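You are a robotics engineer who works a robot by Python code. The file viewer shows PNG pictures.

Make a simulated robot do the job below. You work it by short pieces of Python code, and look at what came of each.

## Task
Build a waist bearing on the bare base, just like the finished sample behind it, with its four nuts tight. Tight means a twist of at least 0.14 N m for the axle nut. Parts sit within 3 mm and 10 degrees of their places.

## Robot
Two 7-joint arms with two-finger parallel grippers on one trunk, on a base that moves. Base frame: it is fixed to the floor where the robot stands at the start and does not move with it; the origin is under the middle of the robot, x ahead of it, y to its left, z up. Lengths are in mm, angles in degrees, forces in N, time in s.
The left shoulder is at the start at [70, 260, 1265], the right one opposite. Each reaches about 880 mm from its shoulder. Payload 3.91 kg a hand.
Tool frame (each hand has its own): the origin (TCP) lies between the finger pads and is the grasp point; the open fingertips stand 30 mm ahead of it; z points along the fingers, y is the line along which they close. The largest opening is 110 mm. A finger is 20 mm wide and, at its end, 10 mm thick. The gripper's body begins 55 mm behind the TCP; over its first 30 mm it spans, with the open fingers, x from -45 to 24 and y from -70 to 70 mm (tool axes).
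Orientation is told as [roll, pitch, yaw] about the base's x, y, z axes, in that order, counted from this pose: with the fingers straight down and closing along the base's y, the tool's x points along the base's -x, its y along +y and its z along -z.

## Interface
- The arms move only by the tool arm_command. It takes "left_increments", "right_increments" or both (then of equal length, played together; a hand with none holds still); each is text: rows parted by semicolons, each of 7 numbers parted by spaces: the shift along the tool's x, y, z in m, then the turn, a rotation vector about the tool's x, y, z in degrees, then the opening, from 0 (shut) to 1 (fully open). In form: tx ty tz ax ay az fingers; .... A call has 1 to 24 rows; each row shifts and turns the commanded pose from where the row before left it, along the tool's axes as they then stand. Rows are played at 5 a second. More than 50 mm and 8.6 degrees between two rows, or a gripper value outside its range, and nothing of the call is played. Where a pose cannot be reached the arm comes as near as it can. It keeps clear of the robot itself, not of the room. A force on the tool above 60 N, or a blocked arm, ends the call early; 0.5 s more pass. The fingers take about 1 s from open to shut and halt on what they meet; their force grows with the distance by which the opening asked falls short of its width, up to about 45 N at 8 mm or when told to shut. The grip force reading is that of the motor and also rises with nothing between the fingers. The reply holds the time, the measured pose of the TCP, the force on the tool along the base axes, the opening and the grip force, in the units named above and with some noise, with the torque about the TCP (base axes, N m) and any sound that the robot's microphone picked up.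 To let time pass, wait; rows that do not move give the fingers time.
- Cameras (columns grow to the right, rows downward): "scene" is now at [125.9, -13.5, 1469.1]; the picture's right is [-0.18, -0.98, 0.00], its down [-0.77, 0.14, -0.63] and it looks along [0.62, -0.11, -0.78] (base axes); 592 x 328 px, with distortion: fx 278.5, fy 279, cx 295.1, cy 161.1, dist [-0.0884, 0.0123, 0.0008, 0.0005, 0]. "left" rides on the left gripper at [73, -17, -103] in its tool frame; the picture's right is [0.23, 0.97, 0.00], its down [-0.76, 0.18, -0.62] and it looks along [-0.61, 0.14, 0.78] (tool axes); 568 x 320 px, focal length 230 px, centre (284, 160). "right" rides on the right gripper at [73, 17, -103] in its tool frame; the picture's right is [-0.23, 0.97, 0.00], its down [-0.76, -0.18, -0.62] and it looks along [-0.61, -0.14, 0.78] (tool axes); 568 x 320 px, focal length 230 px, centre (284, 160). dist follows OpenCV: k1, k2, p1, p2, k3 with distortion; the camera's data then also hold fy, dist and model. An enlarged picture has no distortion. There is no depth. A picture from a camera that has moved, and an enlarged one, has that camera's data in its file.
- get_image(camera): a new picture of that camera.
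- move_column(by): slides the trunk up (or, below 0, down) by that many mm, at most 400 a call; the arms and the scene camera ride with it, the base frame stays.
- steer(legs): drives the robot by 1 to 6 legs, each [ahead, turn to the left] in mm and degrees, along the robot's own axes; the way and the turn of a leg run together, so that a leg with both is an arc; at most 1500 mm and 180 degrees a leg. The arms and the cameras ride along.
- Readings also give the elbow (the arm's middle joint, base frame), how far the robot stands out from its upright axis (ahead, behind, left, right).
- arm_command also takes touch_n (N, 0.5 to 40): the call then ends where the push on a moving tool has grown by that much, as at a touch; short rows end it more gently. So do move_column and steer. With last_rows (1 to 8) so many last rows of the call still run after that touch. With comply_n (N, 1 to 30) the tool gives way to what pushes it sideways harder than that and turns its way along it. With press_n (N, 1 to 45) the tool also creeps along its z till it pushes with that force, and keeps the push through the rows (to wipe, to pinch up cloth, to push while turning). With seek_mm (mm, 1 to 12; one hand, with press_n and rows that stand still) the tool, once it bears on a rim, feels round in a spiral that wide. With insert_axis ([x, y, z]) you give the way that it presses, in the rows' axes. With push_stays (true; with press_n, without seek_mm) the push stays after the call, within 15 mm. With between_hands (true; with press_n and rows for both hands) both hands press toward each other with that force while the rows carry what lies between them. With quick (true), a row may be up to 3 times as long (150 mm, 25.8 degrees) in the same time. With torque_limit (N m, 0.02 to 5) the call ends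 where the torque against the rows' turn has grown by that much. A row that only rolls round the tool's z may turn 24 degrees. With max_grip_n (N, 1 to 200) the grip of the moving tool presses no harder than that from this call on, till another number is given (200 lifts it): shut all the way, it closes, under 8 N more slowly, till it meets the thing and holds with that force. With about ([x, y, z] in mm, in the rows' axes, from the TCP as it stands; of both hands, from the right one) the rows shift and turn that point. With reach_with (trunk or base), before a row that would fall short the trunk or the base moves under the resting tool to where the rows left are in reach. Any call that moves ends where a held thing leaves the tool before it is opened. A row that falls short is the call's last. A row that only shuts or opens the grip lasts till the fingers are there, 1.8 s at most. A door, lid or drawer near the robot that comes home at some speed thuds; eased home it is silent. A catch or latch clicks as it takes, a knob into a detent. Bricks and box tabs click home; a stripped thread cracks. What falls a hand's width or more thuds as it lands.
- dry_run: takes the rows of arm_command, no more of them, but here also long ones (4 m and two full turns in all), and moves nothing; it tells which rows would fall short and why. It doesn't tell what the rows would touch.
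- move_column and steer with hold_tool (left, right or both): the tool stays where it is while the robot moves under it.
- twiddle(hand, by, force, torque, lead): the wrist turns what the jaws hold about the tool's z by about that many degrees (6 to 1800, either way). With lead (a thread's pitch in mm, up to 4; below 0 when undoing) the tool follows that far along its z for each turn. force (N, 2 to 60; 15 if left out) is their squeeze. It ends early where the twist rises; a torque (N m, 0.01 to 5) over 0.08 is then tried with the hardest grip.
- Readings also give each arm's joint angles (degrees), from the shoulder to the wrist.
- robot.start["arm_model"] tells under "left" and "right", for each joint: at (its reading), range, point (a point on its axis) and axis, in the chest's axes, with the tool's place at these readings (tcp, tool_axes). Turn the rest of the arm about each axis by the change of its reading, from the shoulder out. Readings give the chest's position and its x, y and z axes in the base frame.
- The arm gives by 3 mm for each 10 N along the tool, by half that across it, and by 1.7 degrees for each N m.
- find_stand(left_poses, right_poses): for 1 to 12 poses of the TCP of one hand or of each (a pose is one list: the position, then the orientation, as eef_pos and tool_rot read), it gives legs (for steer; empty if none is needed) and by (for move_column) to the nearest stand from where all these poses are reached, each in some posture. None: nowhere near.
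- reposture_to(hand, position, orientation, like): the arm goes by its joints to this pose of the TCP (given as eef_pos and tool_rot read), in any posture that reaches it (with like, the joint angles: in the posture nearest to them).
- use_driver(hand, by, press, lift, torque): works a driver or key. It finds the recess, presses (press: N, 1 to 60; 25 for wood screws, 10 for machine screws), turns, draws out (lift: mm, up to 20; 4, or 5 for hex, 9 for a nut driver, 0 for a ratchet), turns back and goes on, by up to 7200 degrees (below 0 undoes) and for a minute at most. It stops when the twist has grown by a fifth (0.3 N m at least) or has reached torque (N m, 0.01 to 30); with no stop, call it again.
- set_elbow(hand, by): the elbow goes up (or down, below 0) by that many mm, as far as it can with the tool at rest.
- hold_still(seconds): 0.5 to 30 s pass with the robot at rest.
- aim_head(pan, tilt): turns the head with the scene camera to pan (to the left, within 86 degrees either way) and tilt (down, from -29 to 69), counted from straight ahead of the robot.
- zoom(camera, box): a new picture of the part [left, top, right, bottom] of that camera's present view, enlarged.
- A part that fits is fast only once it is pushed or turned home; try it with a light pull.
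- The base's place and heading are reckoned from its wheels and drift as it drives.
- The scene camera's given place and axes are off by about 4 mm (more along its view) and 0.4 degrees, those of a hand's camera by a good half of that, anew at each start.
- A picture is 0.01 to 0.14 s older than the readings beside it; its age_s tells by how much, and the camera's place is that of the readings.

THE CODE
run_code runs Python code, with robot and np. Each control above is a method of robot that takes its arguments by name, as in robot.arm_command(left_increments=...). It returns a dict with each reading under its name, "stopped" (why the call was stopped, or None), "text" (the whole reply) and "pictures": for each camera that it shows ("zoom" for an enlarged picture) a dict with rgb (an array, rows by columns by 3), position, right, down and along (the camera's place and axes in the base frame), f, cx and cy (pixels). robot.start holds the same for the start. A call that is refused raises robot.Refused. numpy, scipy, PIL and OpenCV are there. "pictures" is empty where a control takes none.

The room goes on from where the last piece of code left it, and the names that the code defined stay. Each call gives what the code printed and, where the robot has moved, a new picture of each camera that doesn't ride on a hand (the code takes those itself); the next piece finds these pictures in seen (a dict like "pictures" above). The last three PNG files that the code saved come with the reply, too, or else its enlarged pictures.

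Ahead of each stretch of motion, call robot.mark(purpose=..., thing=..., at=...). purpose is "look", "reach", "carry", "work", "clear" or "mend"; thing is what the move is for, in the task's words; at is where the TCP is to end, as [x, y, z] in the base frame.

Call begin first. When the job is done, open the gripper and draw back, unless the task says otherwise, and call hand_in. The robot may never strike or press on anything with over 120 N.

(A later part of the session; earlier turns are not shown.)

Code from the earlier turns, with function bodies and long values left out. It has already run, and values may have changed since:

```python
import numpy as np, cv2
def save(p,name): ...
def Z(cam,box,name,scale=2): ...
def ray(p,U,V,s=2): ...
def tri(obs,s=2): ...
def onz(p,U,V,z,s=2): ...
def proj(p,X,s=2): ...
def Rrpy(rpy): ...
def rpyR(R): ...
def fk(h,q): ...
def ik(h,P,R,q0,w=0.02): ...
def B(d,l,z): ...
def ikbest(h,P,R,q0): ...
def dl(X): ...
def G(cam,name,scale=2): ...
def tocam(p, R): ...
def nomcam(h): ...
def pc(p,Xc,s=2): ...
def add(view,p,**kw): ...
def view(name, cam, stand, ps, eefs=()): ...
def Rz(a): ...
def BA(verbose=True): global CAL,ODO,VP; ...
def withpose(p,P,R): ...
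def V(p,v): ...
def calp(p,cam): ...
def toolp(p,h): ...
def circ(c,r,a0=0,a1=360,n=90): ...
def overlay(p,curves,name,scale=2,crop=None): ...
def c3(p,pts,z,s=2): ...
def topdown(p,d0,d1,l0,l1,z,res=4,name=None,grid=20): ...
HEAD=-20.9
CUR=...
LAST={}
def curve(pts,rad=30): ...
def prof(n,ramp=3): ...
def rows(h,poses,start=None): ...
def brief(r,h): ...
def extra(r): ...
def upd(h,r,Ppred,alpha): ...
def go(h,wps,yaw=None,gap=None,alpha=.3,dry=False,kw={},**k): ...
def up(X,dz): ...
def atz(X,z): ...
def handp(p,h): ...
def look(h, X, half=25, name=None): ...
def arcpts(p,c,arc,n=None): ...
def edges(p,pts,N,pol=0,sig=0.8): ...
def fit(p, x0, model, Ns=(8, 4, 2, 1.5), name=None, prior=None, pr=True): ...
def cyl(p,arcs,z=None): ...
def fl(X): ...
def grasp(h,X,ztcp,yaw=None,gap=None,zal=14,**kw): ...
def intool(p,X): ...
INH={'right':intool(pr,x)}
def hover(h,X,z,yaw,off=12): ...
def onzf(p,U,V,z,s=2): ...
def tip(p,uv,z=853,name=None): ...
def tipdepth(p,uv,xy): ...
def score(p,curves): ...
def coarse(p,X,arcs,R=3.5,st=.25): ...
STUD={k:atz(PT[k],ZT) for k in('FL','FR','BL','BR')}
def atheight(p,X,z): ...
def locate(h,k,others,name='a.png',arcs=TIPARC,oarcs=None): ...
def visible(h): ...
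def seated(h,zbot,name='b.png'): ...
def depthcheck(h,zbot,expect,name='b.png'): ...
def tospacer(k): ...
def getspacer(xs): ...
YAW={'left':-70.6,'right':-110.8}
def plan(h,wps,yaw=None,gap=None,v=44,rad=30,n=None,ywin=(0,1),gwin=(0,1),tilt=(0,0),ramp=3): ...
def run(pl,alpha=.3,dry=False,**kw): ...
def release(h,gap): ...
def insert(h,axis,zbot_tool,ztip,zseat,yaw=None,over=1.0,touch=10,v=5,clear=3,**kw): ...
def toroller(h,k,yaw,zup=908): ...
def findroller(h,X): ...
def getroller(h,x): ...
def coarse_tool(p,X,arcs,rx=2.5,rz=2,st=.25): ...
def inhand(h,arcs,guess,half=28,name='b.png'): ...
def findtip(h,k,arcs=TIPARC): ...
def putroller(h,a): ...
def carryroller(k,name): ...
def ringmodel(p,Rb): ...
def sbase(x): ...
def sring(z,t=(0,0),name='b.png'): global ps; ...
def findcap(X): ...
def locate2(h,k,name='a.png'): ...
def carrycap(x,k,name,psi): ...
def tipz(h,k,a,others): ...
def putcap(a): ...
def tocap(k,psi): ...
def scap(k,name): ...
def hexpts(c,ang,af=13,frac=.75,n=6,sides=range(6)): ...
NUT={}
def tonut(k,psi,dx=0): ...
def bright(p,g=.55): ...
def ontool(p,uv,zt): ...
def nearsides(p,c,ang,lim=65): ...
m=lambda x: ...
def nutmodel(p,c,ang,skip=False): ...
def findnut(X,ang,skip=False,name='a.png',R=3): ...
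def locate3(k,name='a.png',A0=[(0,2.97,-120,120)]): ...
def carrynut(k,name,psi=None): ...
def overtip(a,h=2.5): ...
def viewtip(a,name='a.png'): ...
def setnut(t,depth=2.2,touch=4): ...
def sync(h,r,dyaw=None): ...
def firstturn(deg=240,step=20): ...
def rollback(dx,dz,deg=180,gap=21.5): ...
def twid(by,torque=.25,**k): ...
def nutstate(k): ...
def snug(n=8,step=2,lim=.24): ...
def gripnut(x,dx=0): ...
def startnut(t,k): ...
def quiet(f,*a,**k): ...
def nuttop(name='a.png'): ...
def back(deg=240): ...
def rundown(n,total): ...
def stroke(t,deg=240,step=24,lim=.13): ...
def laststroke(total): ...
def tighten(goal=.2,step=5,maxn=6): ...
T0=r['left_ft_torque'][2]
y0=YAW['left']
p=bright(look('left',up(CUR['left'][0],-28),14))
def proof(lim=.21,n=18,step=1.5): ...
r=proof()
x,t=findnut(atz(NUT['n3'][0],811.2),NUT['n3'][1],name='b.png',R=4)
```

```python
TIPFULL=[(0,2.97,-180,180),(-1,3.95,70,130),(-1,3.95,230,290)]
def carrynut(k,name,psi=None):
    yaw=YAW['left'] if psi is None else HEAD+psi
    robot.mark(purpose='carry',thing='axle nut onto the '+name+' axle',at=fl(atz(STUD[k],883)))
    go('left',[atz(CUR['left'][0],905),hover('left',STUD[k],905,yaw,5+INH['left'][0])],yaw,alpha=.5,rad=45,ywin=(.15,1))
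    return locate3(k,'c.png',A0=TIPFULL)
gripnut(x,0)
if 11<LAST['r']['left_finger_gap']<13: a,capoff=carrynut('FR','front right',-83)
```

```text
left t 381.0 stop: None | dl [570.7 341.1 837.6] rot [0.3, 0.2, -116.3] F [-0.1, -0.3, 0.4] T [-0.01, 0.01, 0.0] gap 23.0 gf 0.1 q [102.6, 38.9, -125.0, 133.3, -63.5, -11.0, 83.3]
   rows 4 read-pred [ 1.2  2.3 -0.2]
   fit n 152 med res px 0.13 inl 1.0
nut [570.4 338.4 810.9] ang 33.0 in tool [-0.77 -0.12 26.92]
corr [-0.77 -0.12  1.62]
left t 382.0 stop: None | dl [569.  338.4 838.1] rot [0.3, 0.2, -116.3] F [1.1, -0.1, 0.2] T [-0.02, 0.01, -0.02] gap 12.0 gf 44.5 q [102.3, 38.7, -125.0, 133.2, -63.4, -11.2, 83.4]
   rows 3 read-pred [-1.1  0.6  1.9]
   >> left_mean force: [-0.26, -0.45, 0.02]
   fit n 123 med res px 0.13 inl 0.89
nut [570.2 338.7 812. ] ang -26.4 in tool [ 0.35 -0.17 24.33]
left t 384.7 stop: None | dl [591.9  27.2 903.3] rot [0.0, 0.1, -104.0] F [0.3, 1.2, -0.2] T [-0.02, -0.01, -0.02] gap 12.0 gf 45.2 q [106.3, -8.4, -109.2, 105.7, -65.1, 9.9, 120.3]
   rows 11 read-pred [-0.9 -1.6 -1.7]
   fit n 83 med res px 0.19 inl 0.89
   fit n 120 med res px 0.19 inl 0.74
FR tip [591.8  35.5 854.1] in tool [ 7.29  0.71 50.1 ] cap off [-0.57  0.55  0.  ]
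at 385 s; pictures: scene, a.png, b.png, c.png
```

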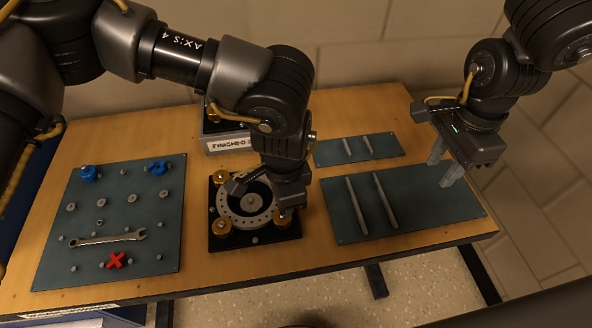

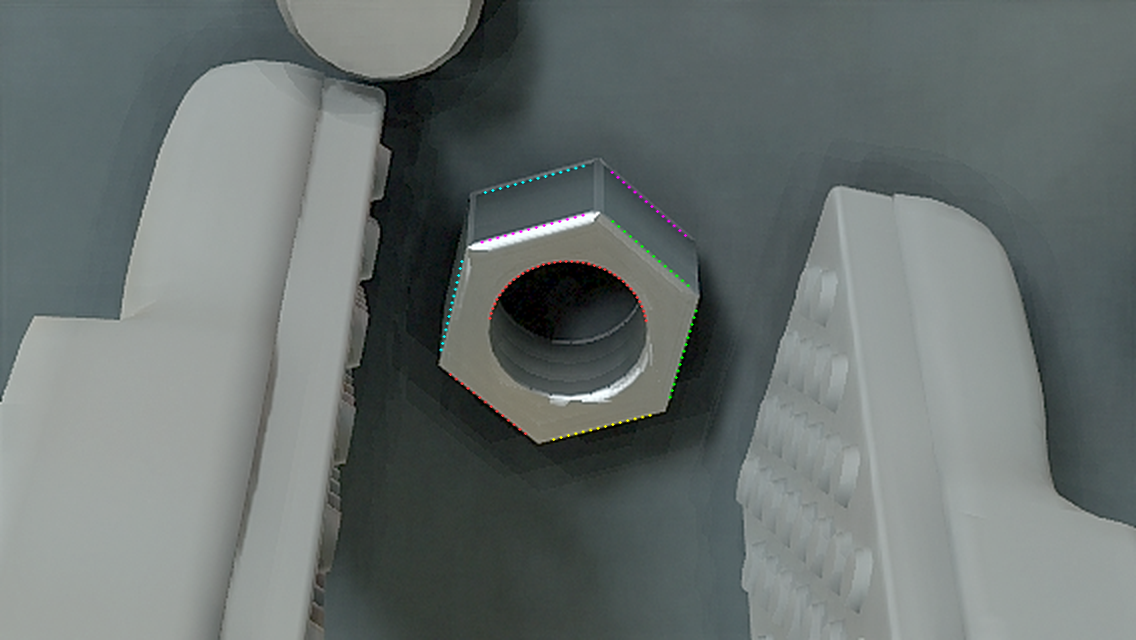

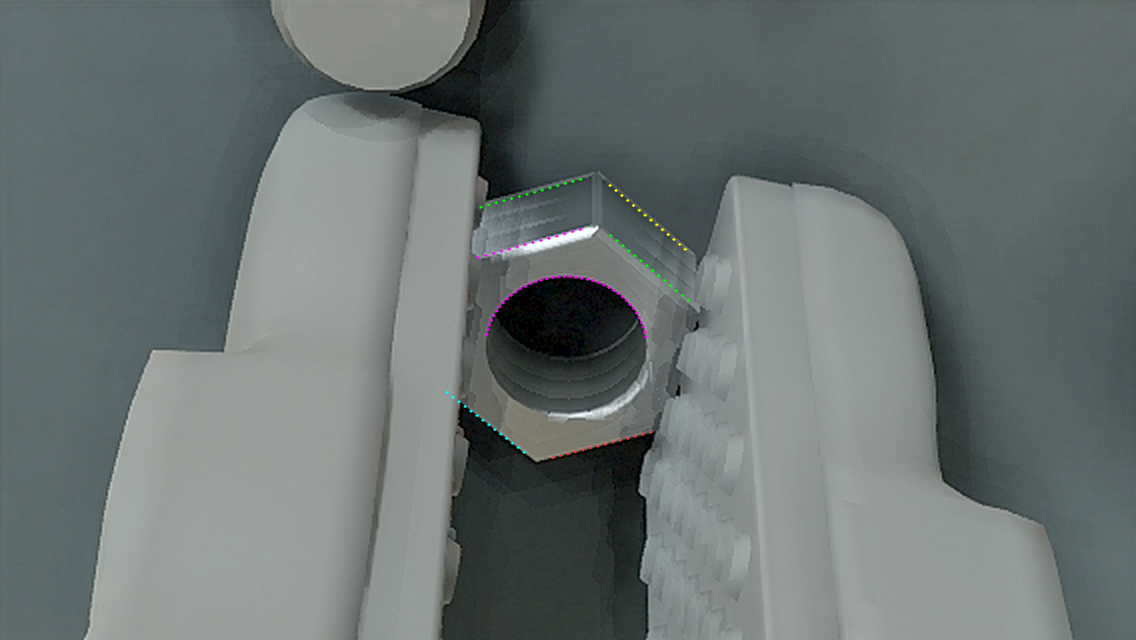

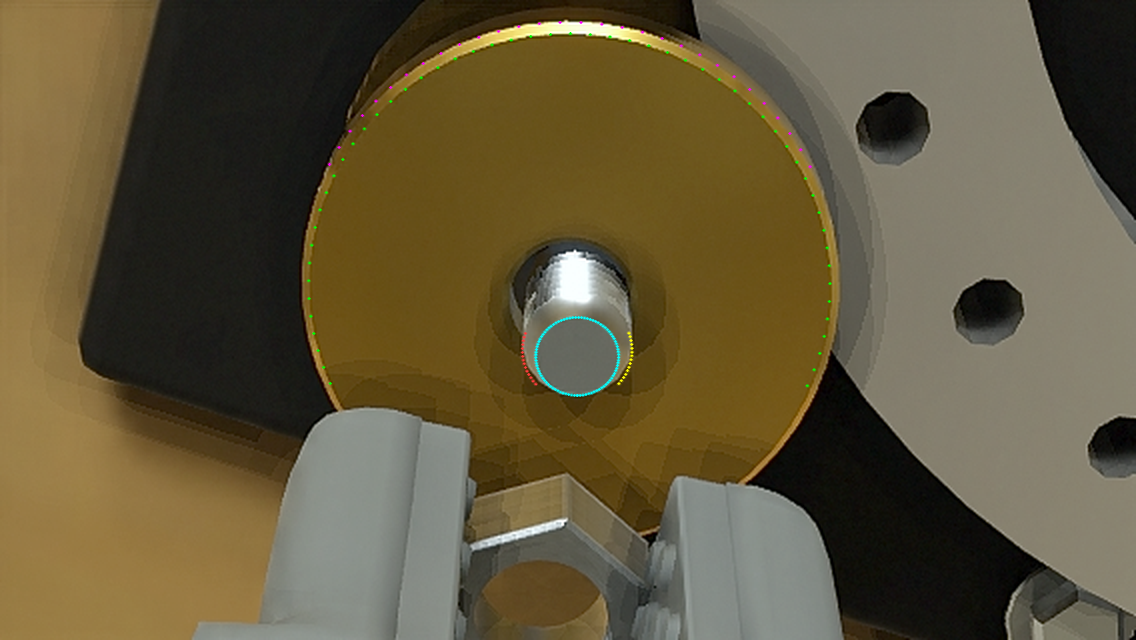

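```python
t,p2=overtip(a+CUR['left'][1]@np.array([-.5,-1.0,0]))
ok=startnut(t,'FR')
```

```text
left t 385.8 stop: None | dl [589.9  35.  887.1] rot [0.0, 0.1, -104.0] F [-0.6, 0.2, -0.1] T [-0.02, -0.03, -0.02] gap 12.0 gf 44.5 q [104.3, -7.7, -110.6, 106.5, -64.6, 7.5, 120.0]
   rows 4 read-pred [-1.   0.9 -0.3]
   fit n 66 med res px 0.15 inl 1.0
tip by cap, in tool [-0.94 -0.15 35.12] nut [ 0.35 -0.17 24.33]
left t 387.3 stop: stopped in row 5 (left hand): the force on the tool changed by as much as was asked; the commanded pose now lies on the row's line, as far along as the tool got | dl [591.4  34.6 885. ] rot [0.0, 0.1, -104.0] F [-0.1, -0.3, -0.7] T [0.03, -0.02, -0.03] gap 12.0 gf 45.1 q [104.1, -7.9, -110.8, 106.1, -64.6, 7.3, 119.9]
   rows 9 read-pred [0.6 1.2 4.1]
   >> stopped in row 5 (left hand): the force on the tool changed by as much as was asked; the commanded pose now lies on the row's line, as far along as the tool got
F tool [-0.3 -0.   0.7]
   fit n 67 med res px 0.13 inl 1.0
tip by cap, in tool [-0.07 -0.   31.4 ] nut [ 0.35 -0.17 24.33]
offset [-0.43  0.16  7.06]
at 387 s; pictures: scene, b.png, a.png
```

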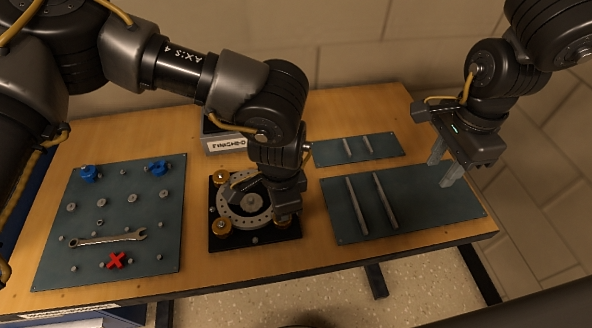

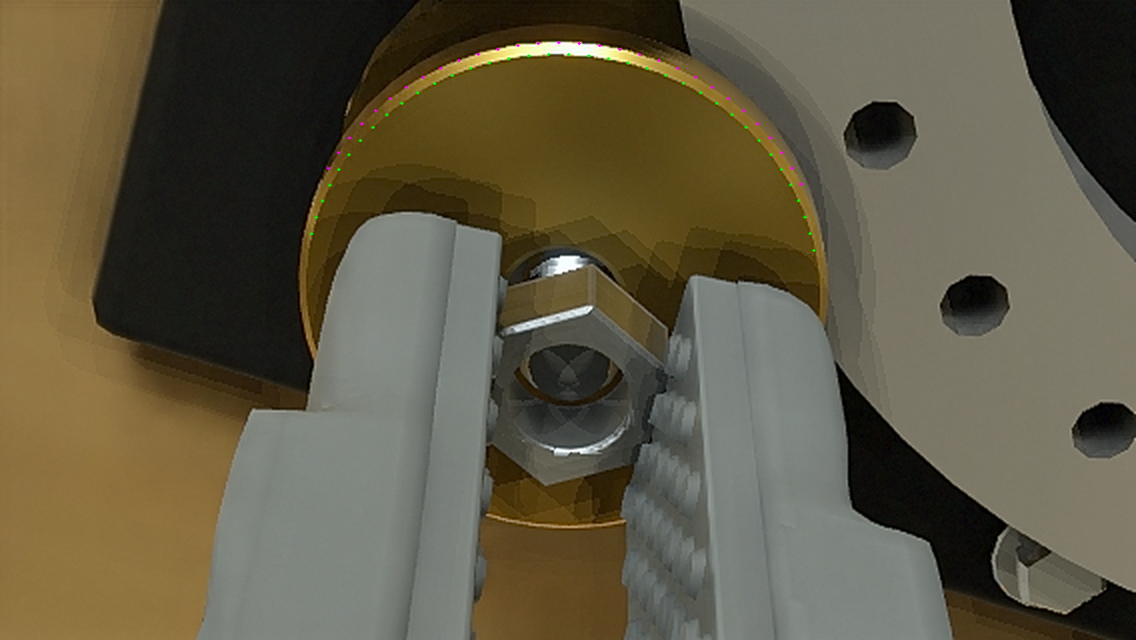

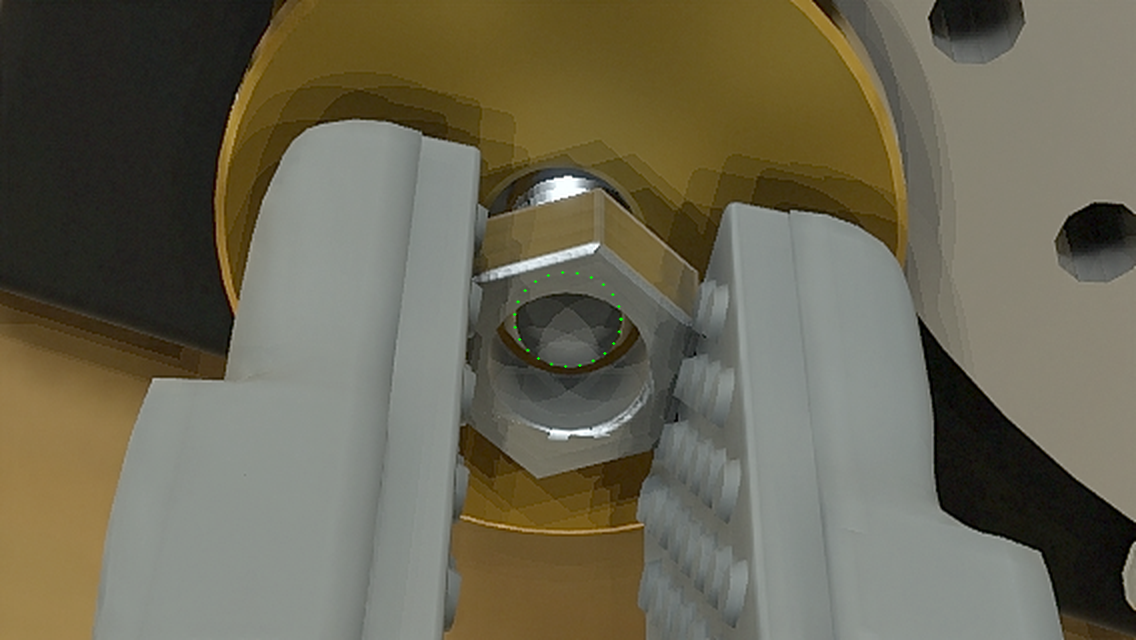

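```python
robot.mark(purpose='work',thing='axle nut: start the thread',at=fl(up(CUR['left'][0],-1)))
r=firstturn(); P,R=CUR['left']; t,p2=viewtip(P+R@np.array([INH['left'][0],INH['left'][1],INH['left'][2]+5]),'c.png')
```

```text
left t 390.4 stop: None | dl [591.1  35.4 884.1] rot [-0.2, -0.4, 16.2] F [2.6, 0.4, 3.4] T [-0.04, -0.06, 0.02] gap 12.0 gf 44.8 q [117.7, -15.1, -128.3, 108.5, -39.8, 12.4, -113.0]
   >> left joints allow a turn about the tool's z of: [60.0, -290.0]
   fit n 65 med res px 0.21 inl 0.97
tip by cap, in tool [-0.05  0.28 29.72] nut [ 0.35 -0.17 24.33]
at 390 s; pictures: scene, b.png, c.png
```

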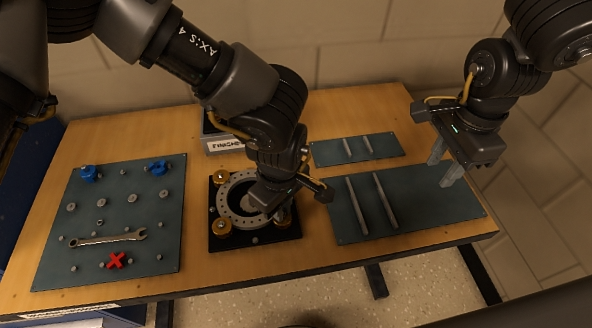

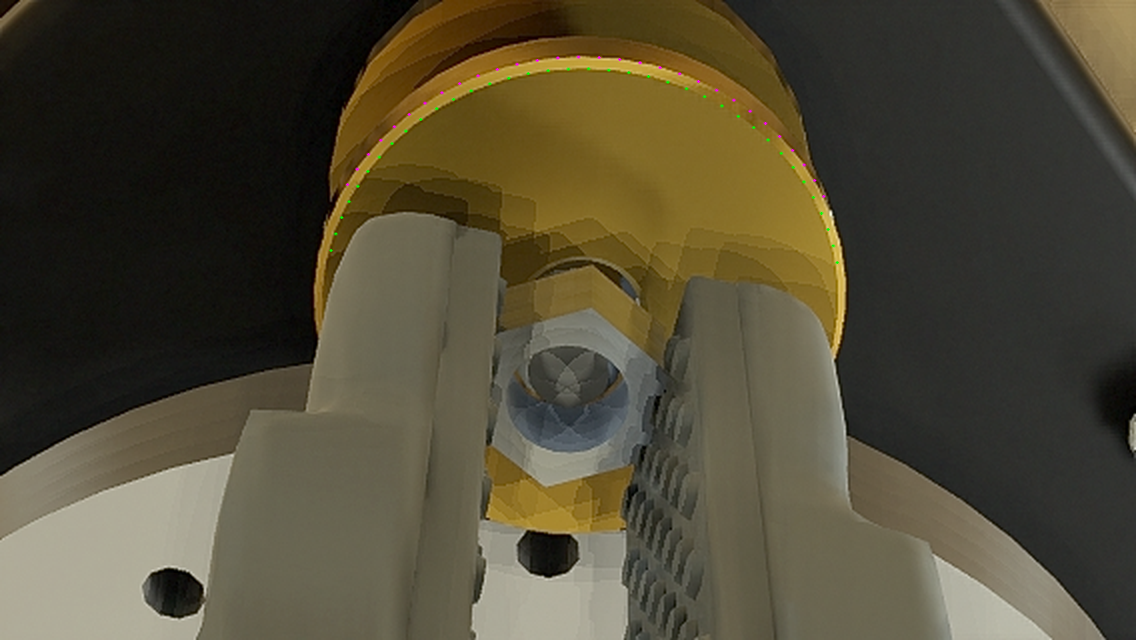

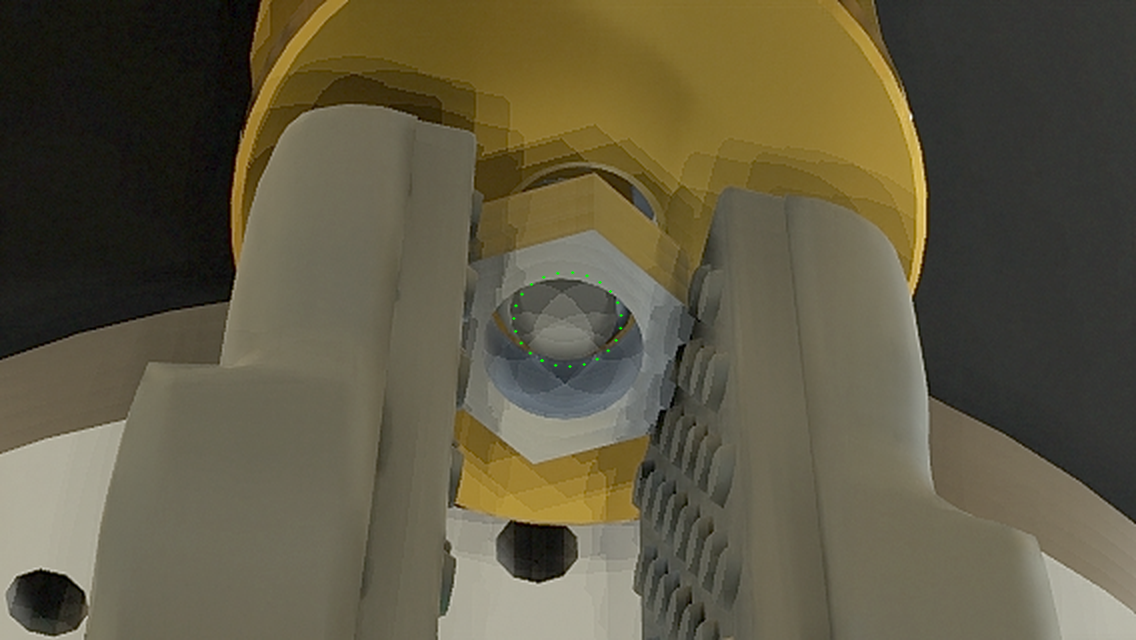

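```python
def laststroke(total,lim=.25):
    r=back(); t,da=nuttop(); print('nut in tool',np.round(t,2),'angle',round(da,1)); t[2]-=.7
    r,d=stroke(t,240,11,lim); total+=d; print('total',round(total))
    p=bright(look('left',up(CUR['left'][0],-28),14)); overlay(p,[],'b.png'); return total
robot.mark(purpose='work',thing='axle nut: run it down and tighten it',at=fl(atz(STUD['FR'],877)))
total=rundown(6,240)
if not LAST['r']['stopped'] and total>1600: total=laststroke(total)
```

```text
nut in tool [ 0.13  0.31 22.38] angle -0.5
check
total 240
at 394 s; pictures: scene, a.png
```

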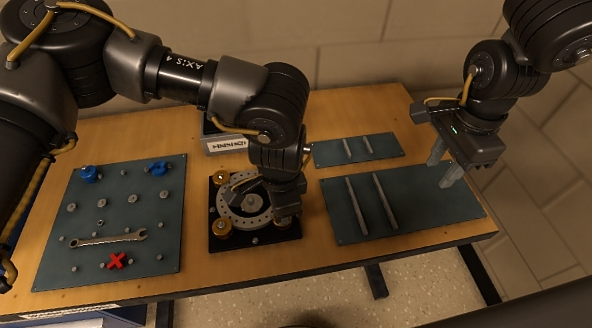

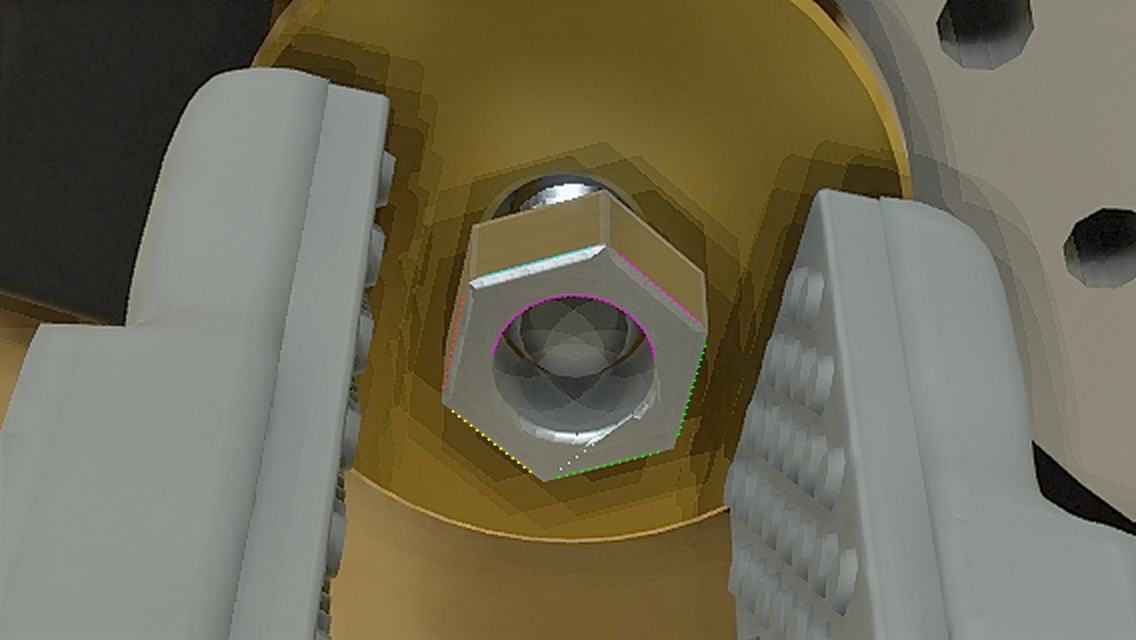

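```python
def rundown(n,total,opened=False):
    for i in range(n):
        if not(opened and i==0):
            r=back()
            if r['stopped']: print(r['text']); break
        t,da=nuttop(); print('nut in tool',np.round(t,2),'angle',round(da,1))
        if np.hypot(*t[:2])>2.6 or not 21.5<t[2]<28 or abs(da)>12 or (total>1100 and t[2]<24): print('check'); break
        r,d=stroke(t); total+=d
        if r['stopped']: break
    print('total',round(total)); return total
total=rundown(6,240,True)
if not LAST['r']['stopped'] and total>1600: total=laststroke(total)
```

```text
nut in tool [ 0.12  0.31 22.39] angle -0.5
stroke: turned 240 stop None F [2.2, -1.9, 0.2] T [0.03, -0.02, 0.07] gap 11.8 z 880.6 t 396.8
nut in tool [ 0.98  0.2  23.66] angle -0.0
stroke: turned 240 stop None F [-2.7, -1.3, 0.8] T [-0.13, -0.03, 0.01] gap 11.8 z 881.4 t 402.8
nut in tool [-0.12 -0.17 24.29] angle -0.7
stroke: turned 241 stop None F [1.0, -3.5, -0.3] T [-0.06, 0.04, 0.0] gap 12.1 z 881.0 t 409.0
nut in tool [-1.17 -0.06 24.86] angle 0.1
stroke: turned 240 stop None F [-0.4, 0.7, 1.4] T [-0.04, 0.01, -0.01] gap 11.8 z 880.3 t 415.4
nut in tool [ 0.15  0.06 26.79] angle -0.2
stroke: turned 240 stop None F [-1.6, -0.9, 1.0] T [-0.01, 0.09, 0.01] gap 12.2 z 880.1 t 422.1
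nut in tool [ 0.72  0.26 26.41] angle 0.3
stroke: turned 240 stop None F [-2.1, -1.4, -0.4] T [-0.03, 0.0, -0.02] gap 12.2 z 879.9 t 428.6
total 1681
nut in tool [ 0.18 -0.4  25.11] angle -0.0
stroke: turned 183 stop stopped in row 19 (left hand): the torque grew by the amount asked; the commanded pose is now the measured one F [1.7, -0.5, 0.0] T [-0.03, -0.03, -0.14] gap 12.0 z 879.8 t 437.6
   >> stopped in row 19 (left hand): the torque grew by the amount asked; the commanded pose is now the measured one
total 1865
at 438 s; pictures: scene, a.png, b.png
```

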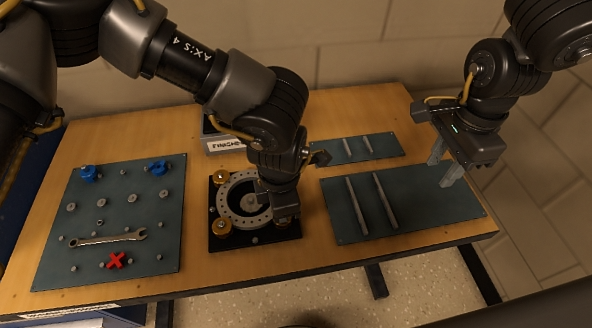

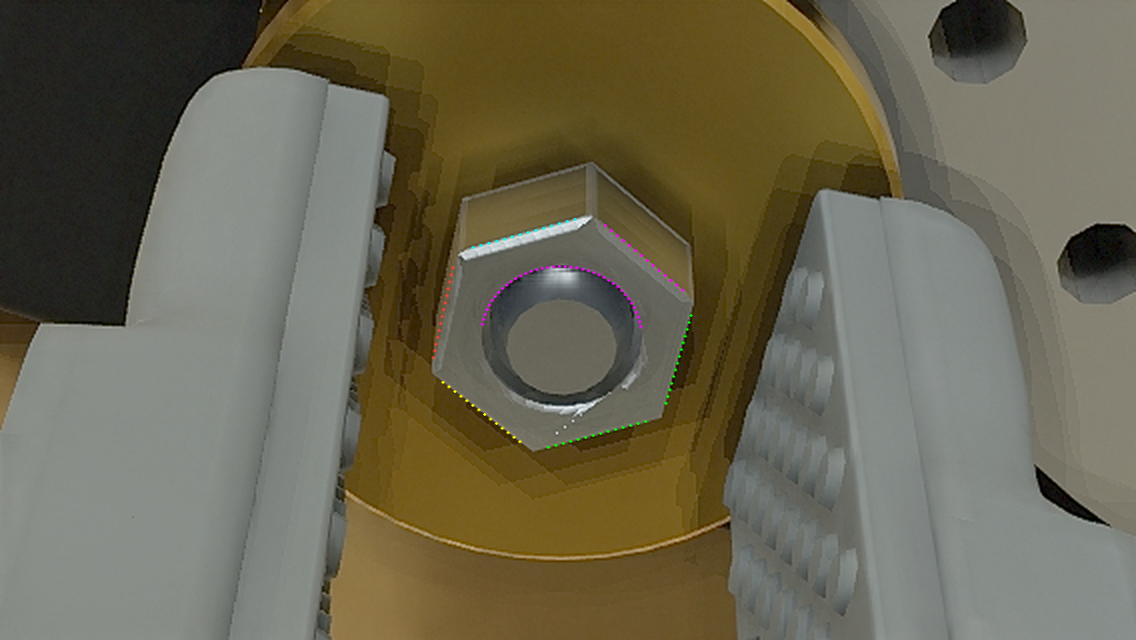

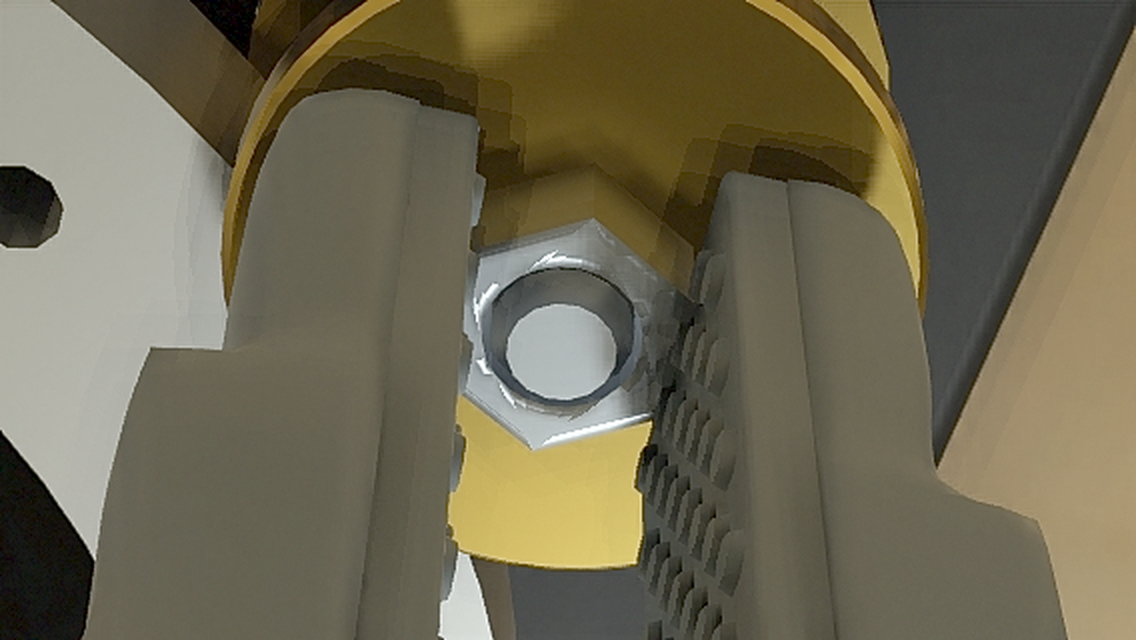

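```python
robot.mark(purpose='clear',thing='axle nut',at=fl(atz(CUR['left'][0],903))); release('left',23)
NUT['n2']=(NUT['n2'][0]+B(1,1,0),NUT['n2'][1]-4)
pn=tonut('n2',-201.5)
x,t=findnut(atz(NUT['n2'][0],811.2),NUT['n2'][1],name='b.png',R=4)
s_sp=calp(Z('scene',[90,242,145,278],'c.png'),'scene')
```

```text
left t 438.4 stop: None | dl [589.8  34.4 879.2] rot [-0.5, 0.0, 73.3] F [0.0, -0.7, -1.2] T [-0.01, -0.02, 0.0] gap 23.3 gf 0.1 q [111.7, -11.9, -121.6, 107.8, -50.1, 9.7, -58.8]
   rows 1 read-pred [-0.6 -0.5 -0.6]
   >> left_mean force: [0.56, -0.4, 0.17]
left t 441.7 stop: None | dl [655.8 446.6 857.2] rot [0.1, 0.2, 137.6] F [0.1, -0.4, -0.3] T [0.0, -0.01, 0.04] gap 23.3 gf 0.0 q [105.5, 50.8, -125.2, 111.0, -64.9, 1.0, -54.2]
   rows 14 read-pred [-2.6  3.1 -0.8]
   fit n 151 med res px 0.28 inl 0.71
nut [660.  444.4 810.7] ang 50.0 in tool [ 2.54  0.17 46.86]
c.png 8.01 times; it has an f, cx and cy of its own {'position': [314.8, -64.7, 1375.5], 'right': [-0.515, -0.8572, 0.0001], 'down': [-0.6663, 0.4003, -0.6292], 'along': [0.5393, -0.3241, -0.7773], 'f': 2231.5, 'cx': 1796.7, 'cy': -669.2, 'age_s': 0.126}
at 442 s; pictures: scene, a.png, b.png, c.png
```

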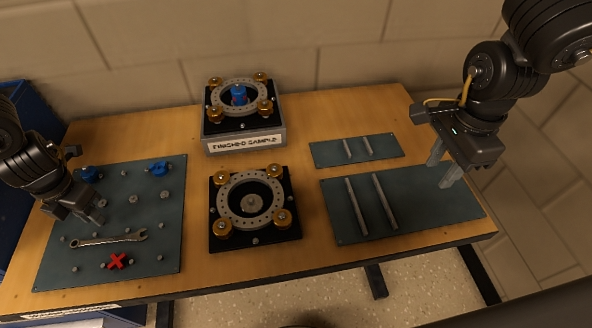

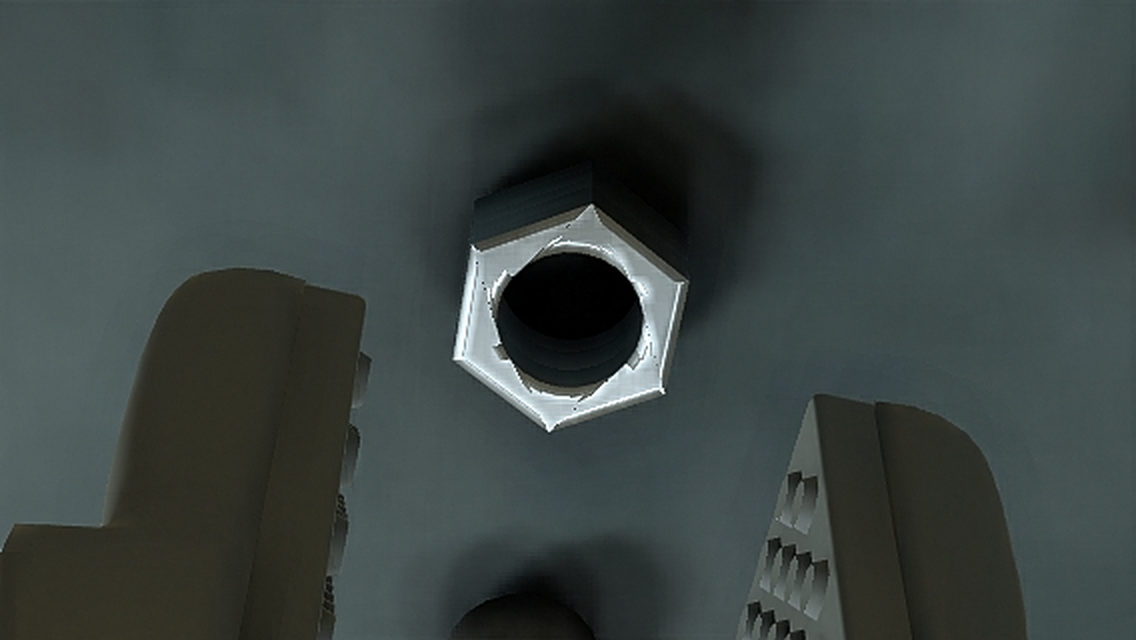

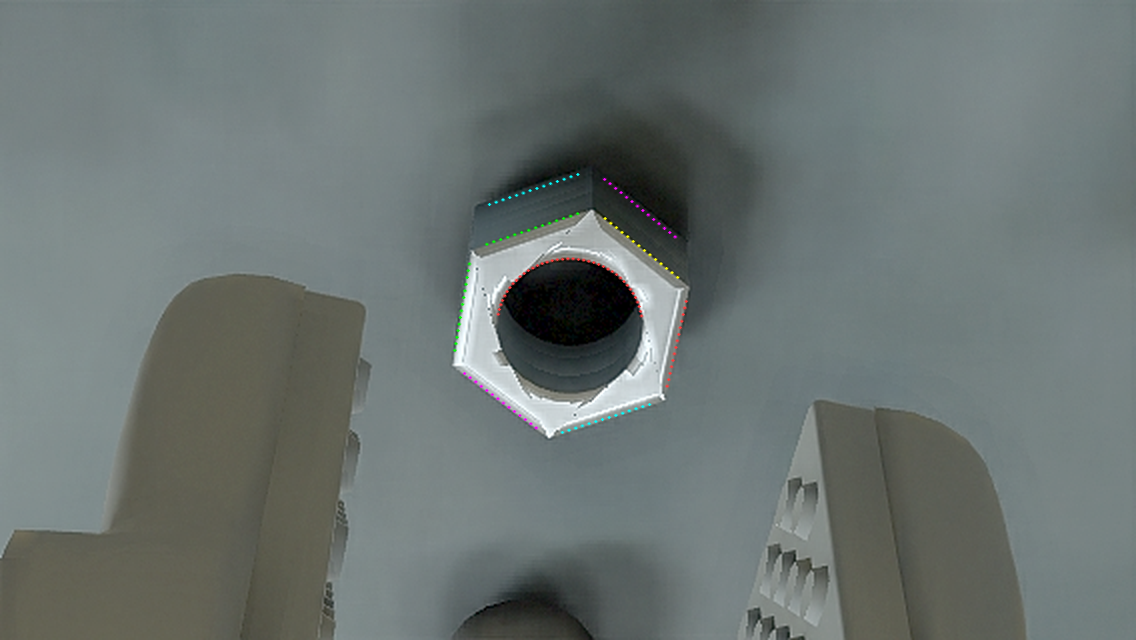

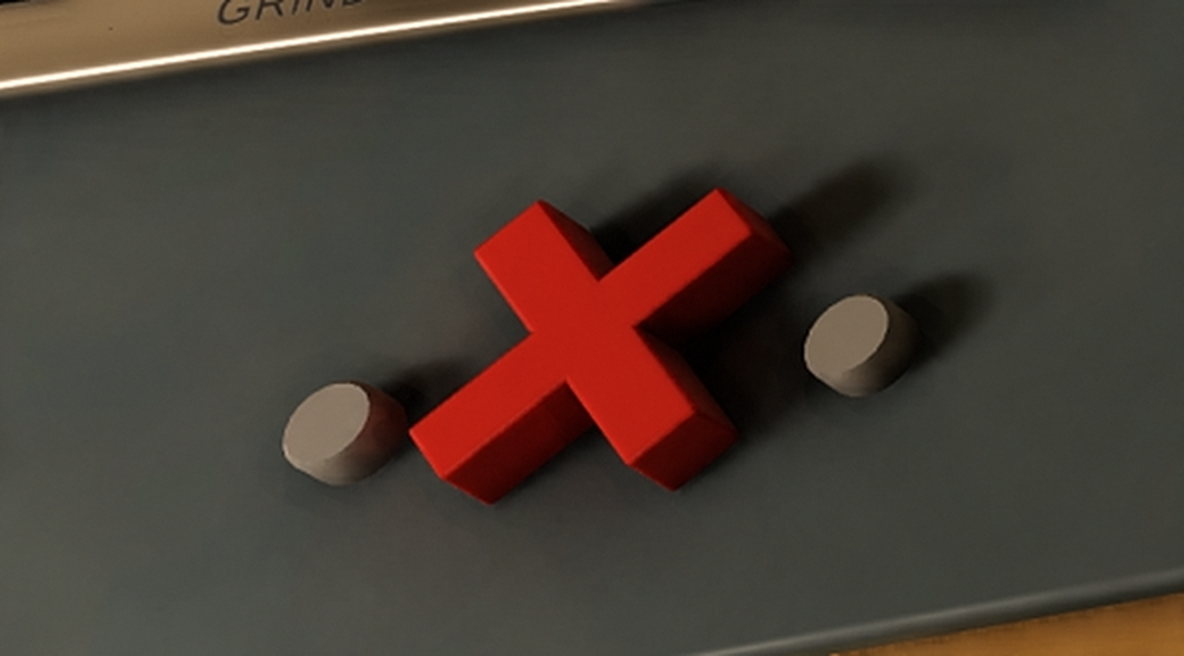

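```python
x[:3]=atheight(pn,x[:3],811.3)
gripnut(x,0)
if 11<LAST['r']['left_finger_gap']<13:
    a,capoff=carrynut('BL','back left',-52)
    P,R=CUR['left']; x,t=findnut(P+R@INH['left'],rpyR(R)[2]+90,True,'a.png',R=1.5); print(INH['left'])
```

```text
left t 443.0 stop: None | dl [661.2 443.8 839.9] rot [0.0, 0.2, 140.0] F [-0.1, 0.6, -0.8] T [0.01, 0.0, -0.01] gap 23.3 gf 0.1 q [102.7, 50.2, -123.9, 109.3, -64.5, -0.2, -52.5]
   rows 4 read-pred [ 0.6 -0.9  3.3]
   fit n 152 med res px 0.25 inl 0.82
nut [658.9 445.4 810.6] ang 50.3 in tool [-1.91 -0.63 26.7 ]
corr [-1.91 -0.63  1.4 ]
left t 444.3 stop: None | dl [659.9 446.6 837. ] rot [0.0, 0.2, 140.0] F [0.2, -0.1, 0.0] T [0.05, 0.01, -0.02] gap 12.2 gf 45.5 q [102.5, 50.5, -124.0, 109.5, -64.3, -0.4, -52.7]
   rows 3 read-pred [1.4 0.7 1.1]
   >> left_mean force: [-0.09, 0.1, -0.12]
   fit n 122 med res px 0.36 inl 0.66
nut [658.9 445.5 810.2] ang 227.0 in tool [-0.11  0.11 25.76]
left t 449.0 stop: None | dl [720.3 155.5 904.9] rot [0.4, -0.1, -72.7] F [-0.5, 0.4, 0.4] T [-0.01, 0.01, 0.0] gap 12.2 gf 45.2 q [103.1, 9.9, -111.1, 93.4, -70.6, 11.4, 121.4]
   rows 21 read-pred [ 1.1 -1.1 -0.1]
   fit n 81 med res px 0.11 inl 0.9
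   fit n 120 med res px 0.21 inl 0.75
BL tip [715.3 160.1 855. ] in tool [ 6.08 -1.01 49.9 ] cap off [ 0.01 -1.06  0.  ]
   fit n 123 med res px 0.18 inl 0.69
nut [718.8 156.8 881.6] ang 17.2 in tool [ 1.28 -0.16 23.3 ]
[-0.11007864  0.10686974 25.75960778]
at 449 s; pictures: scene, b.png, c.png, a.png
```

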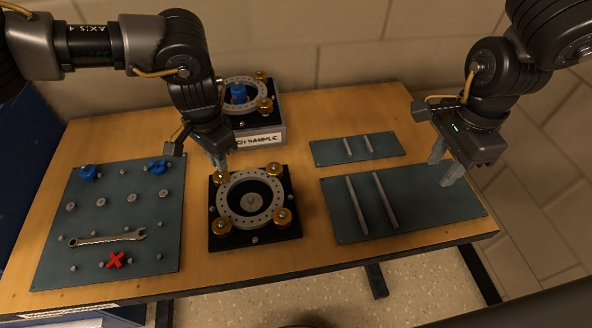

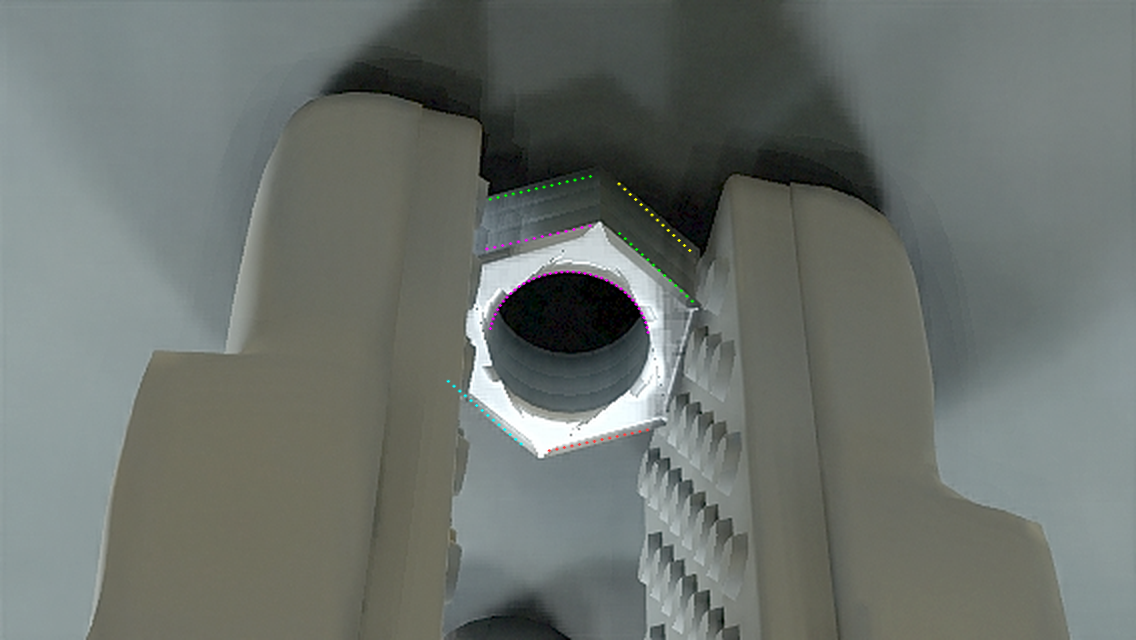

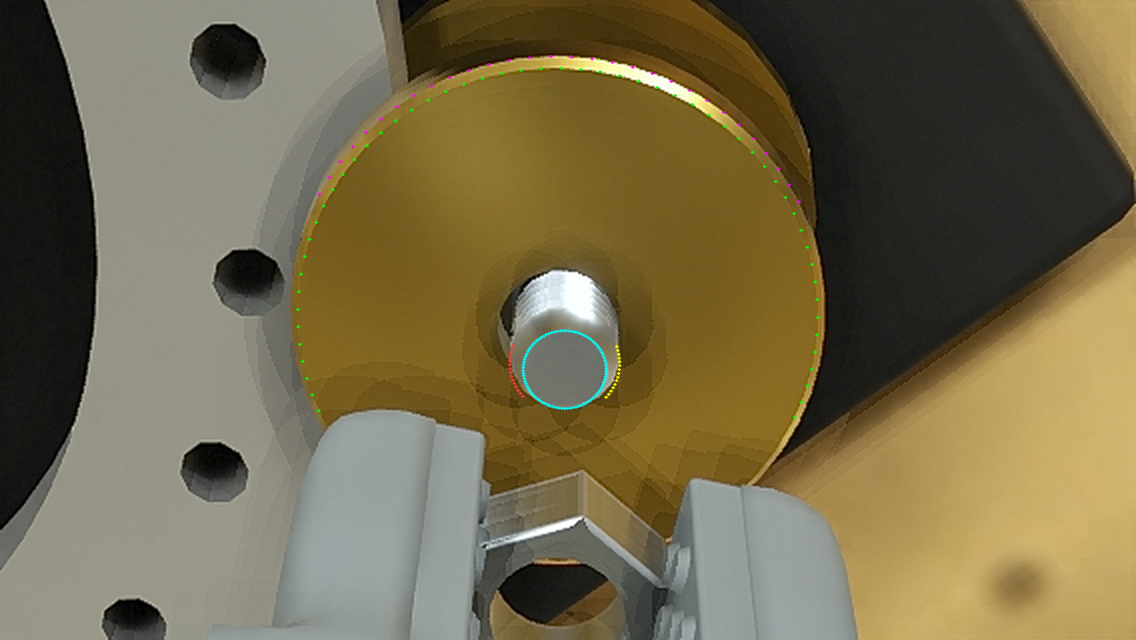

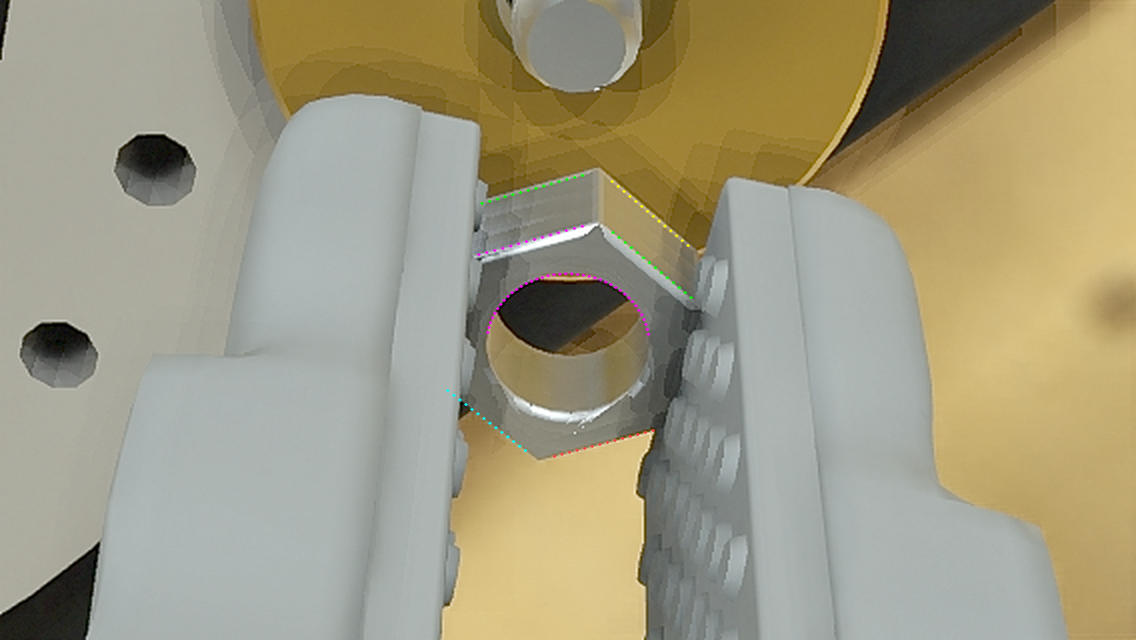

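```python
INH['left']=np.array([.6,-.1,24.5])
def startnut(t,k):
    t,p2=setnut(t); tt=intool(p2,t); e=tt-INH['left']; print('offset',np.round(e,2))
    if np.hypot(e[0],e[1])<.9 and e[2]<7.1 and LAST['r']['stopped']:
        robot.mark(purpose='work',thing='axle nut: start the thread',at=fl(up(CUR['left'][0],-1)))
        r=firstturn(); P,R=CUR['left']; t,p2=viewtip(P+R@np.array([INH['left'][0],INH['left'][1],INH['left'][2]+5]),'c.png'); print('advance',round(tt[2]-intool(p2,t)[2],2)); return True
t,p2=overtip(a+CUR['left'][1]@np.array([-.6,-.5,0]))
ok=startnut(t,'BL')
```

```text
left t 449.8 stop: None | dl [715.9 157.9 890.1] rot [0.4, -0.1, -72.7] F [-0.1, -0.1, -0.2] T [0.02, -0.01, 0.0] gap 12.2 gf 44.9 q [101.4, 10.3, -111.5, 94.3, -69.9, 9.4, 121.7]
   rows 2 read-pred [-0.1 -1.   1.6]
   fit n 66 med res px 0.09 inl 1.0
tip by cap, in tool [ 1.35  0.64 35.25] nut [ 0.6 -0.1 24.5]
left t 451.8 stop: stopped in row 7 (left hand): the force on the tool changed by as much as was asked; the commanded pose now lies on the row's line, as far along as the tool got | dl [717.1 159.8 883.6] rot [0.4, -0.1, -72.7] F [0.3, 1.2, 0.8] T [0.03, -0.05, -0.01] gap 12.2 gf 45.3 q [100.8, 10.4, -111.7, 94.1, -69.7, 8.8, 121.4]
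   rows 9 read-pred [ 1.2 -0.6  1.5]
   >> stopped in row 7 (left hand): the force on the tool changed by as much as was asked; the commanded pose now lies on the row's line, as far along as the tool got
F tool [ 1.1  0.6 -0.8]
   fit n 65 med res px 0.1 inl 1.0
tip by cap, in tool [ 0.5  -0.04 29.65] nut [ 0.6 -0.1 24.5]
offset [-0.1   0.06  5.15]
left t 454.9 stop: None | dl [716.3 161.6 882.4] rot [-0.6, -0.4, 47.2] F [3.2, -0.2, 3.7] T [-0.03, -0.08, 0.03] gap 12.2 gf 44.8 q [114.8, 1.8, -137.8, 98.5, -40.9, 17.7, -107.9]
   >> left joints allow a turn about the tool's z of: [60.0, -290.0]
   fit n 66 med res px 0.09 inl 1.0
tip by cap, in tool [-1.000e-02  4.000e-01  2.873e+01] nut [ 0.6 -0.1 24.5]
advance 0.92
at 455 s; pictures: scene, a.png, b.png, c.png
```

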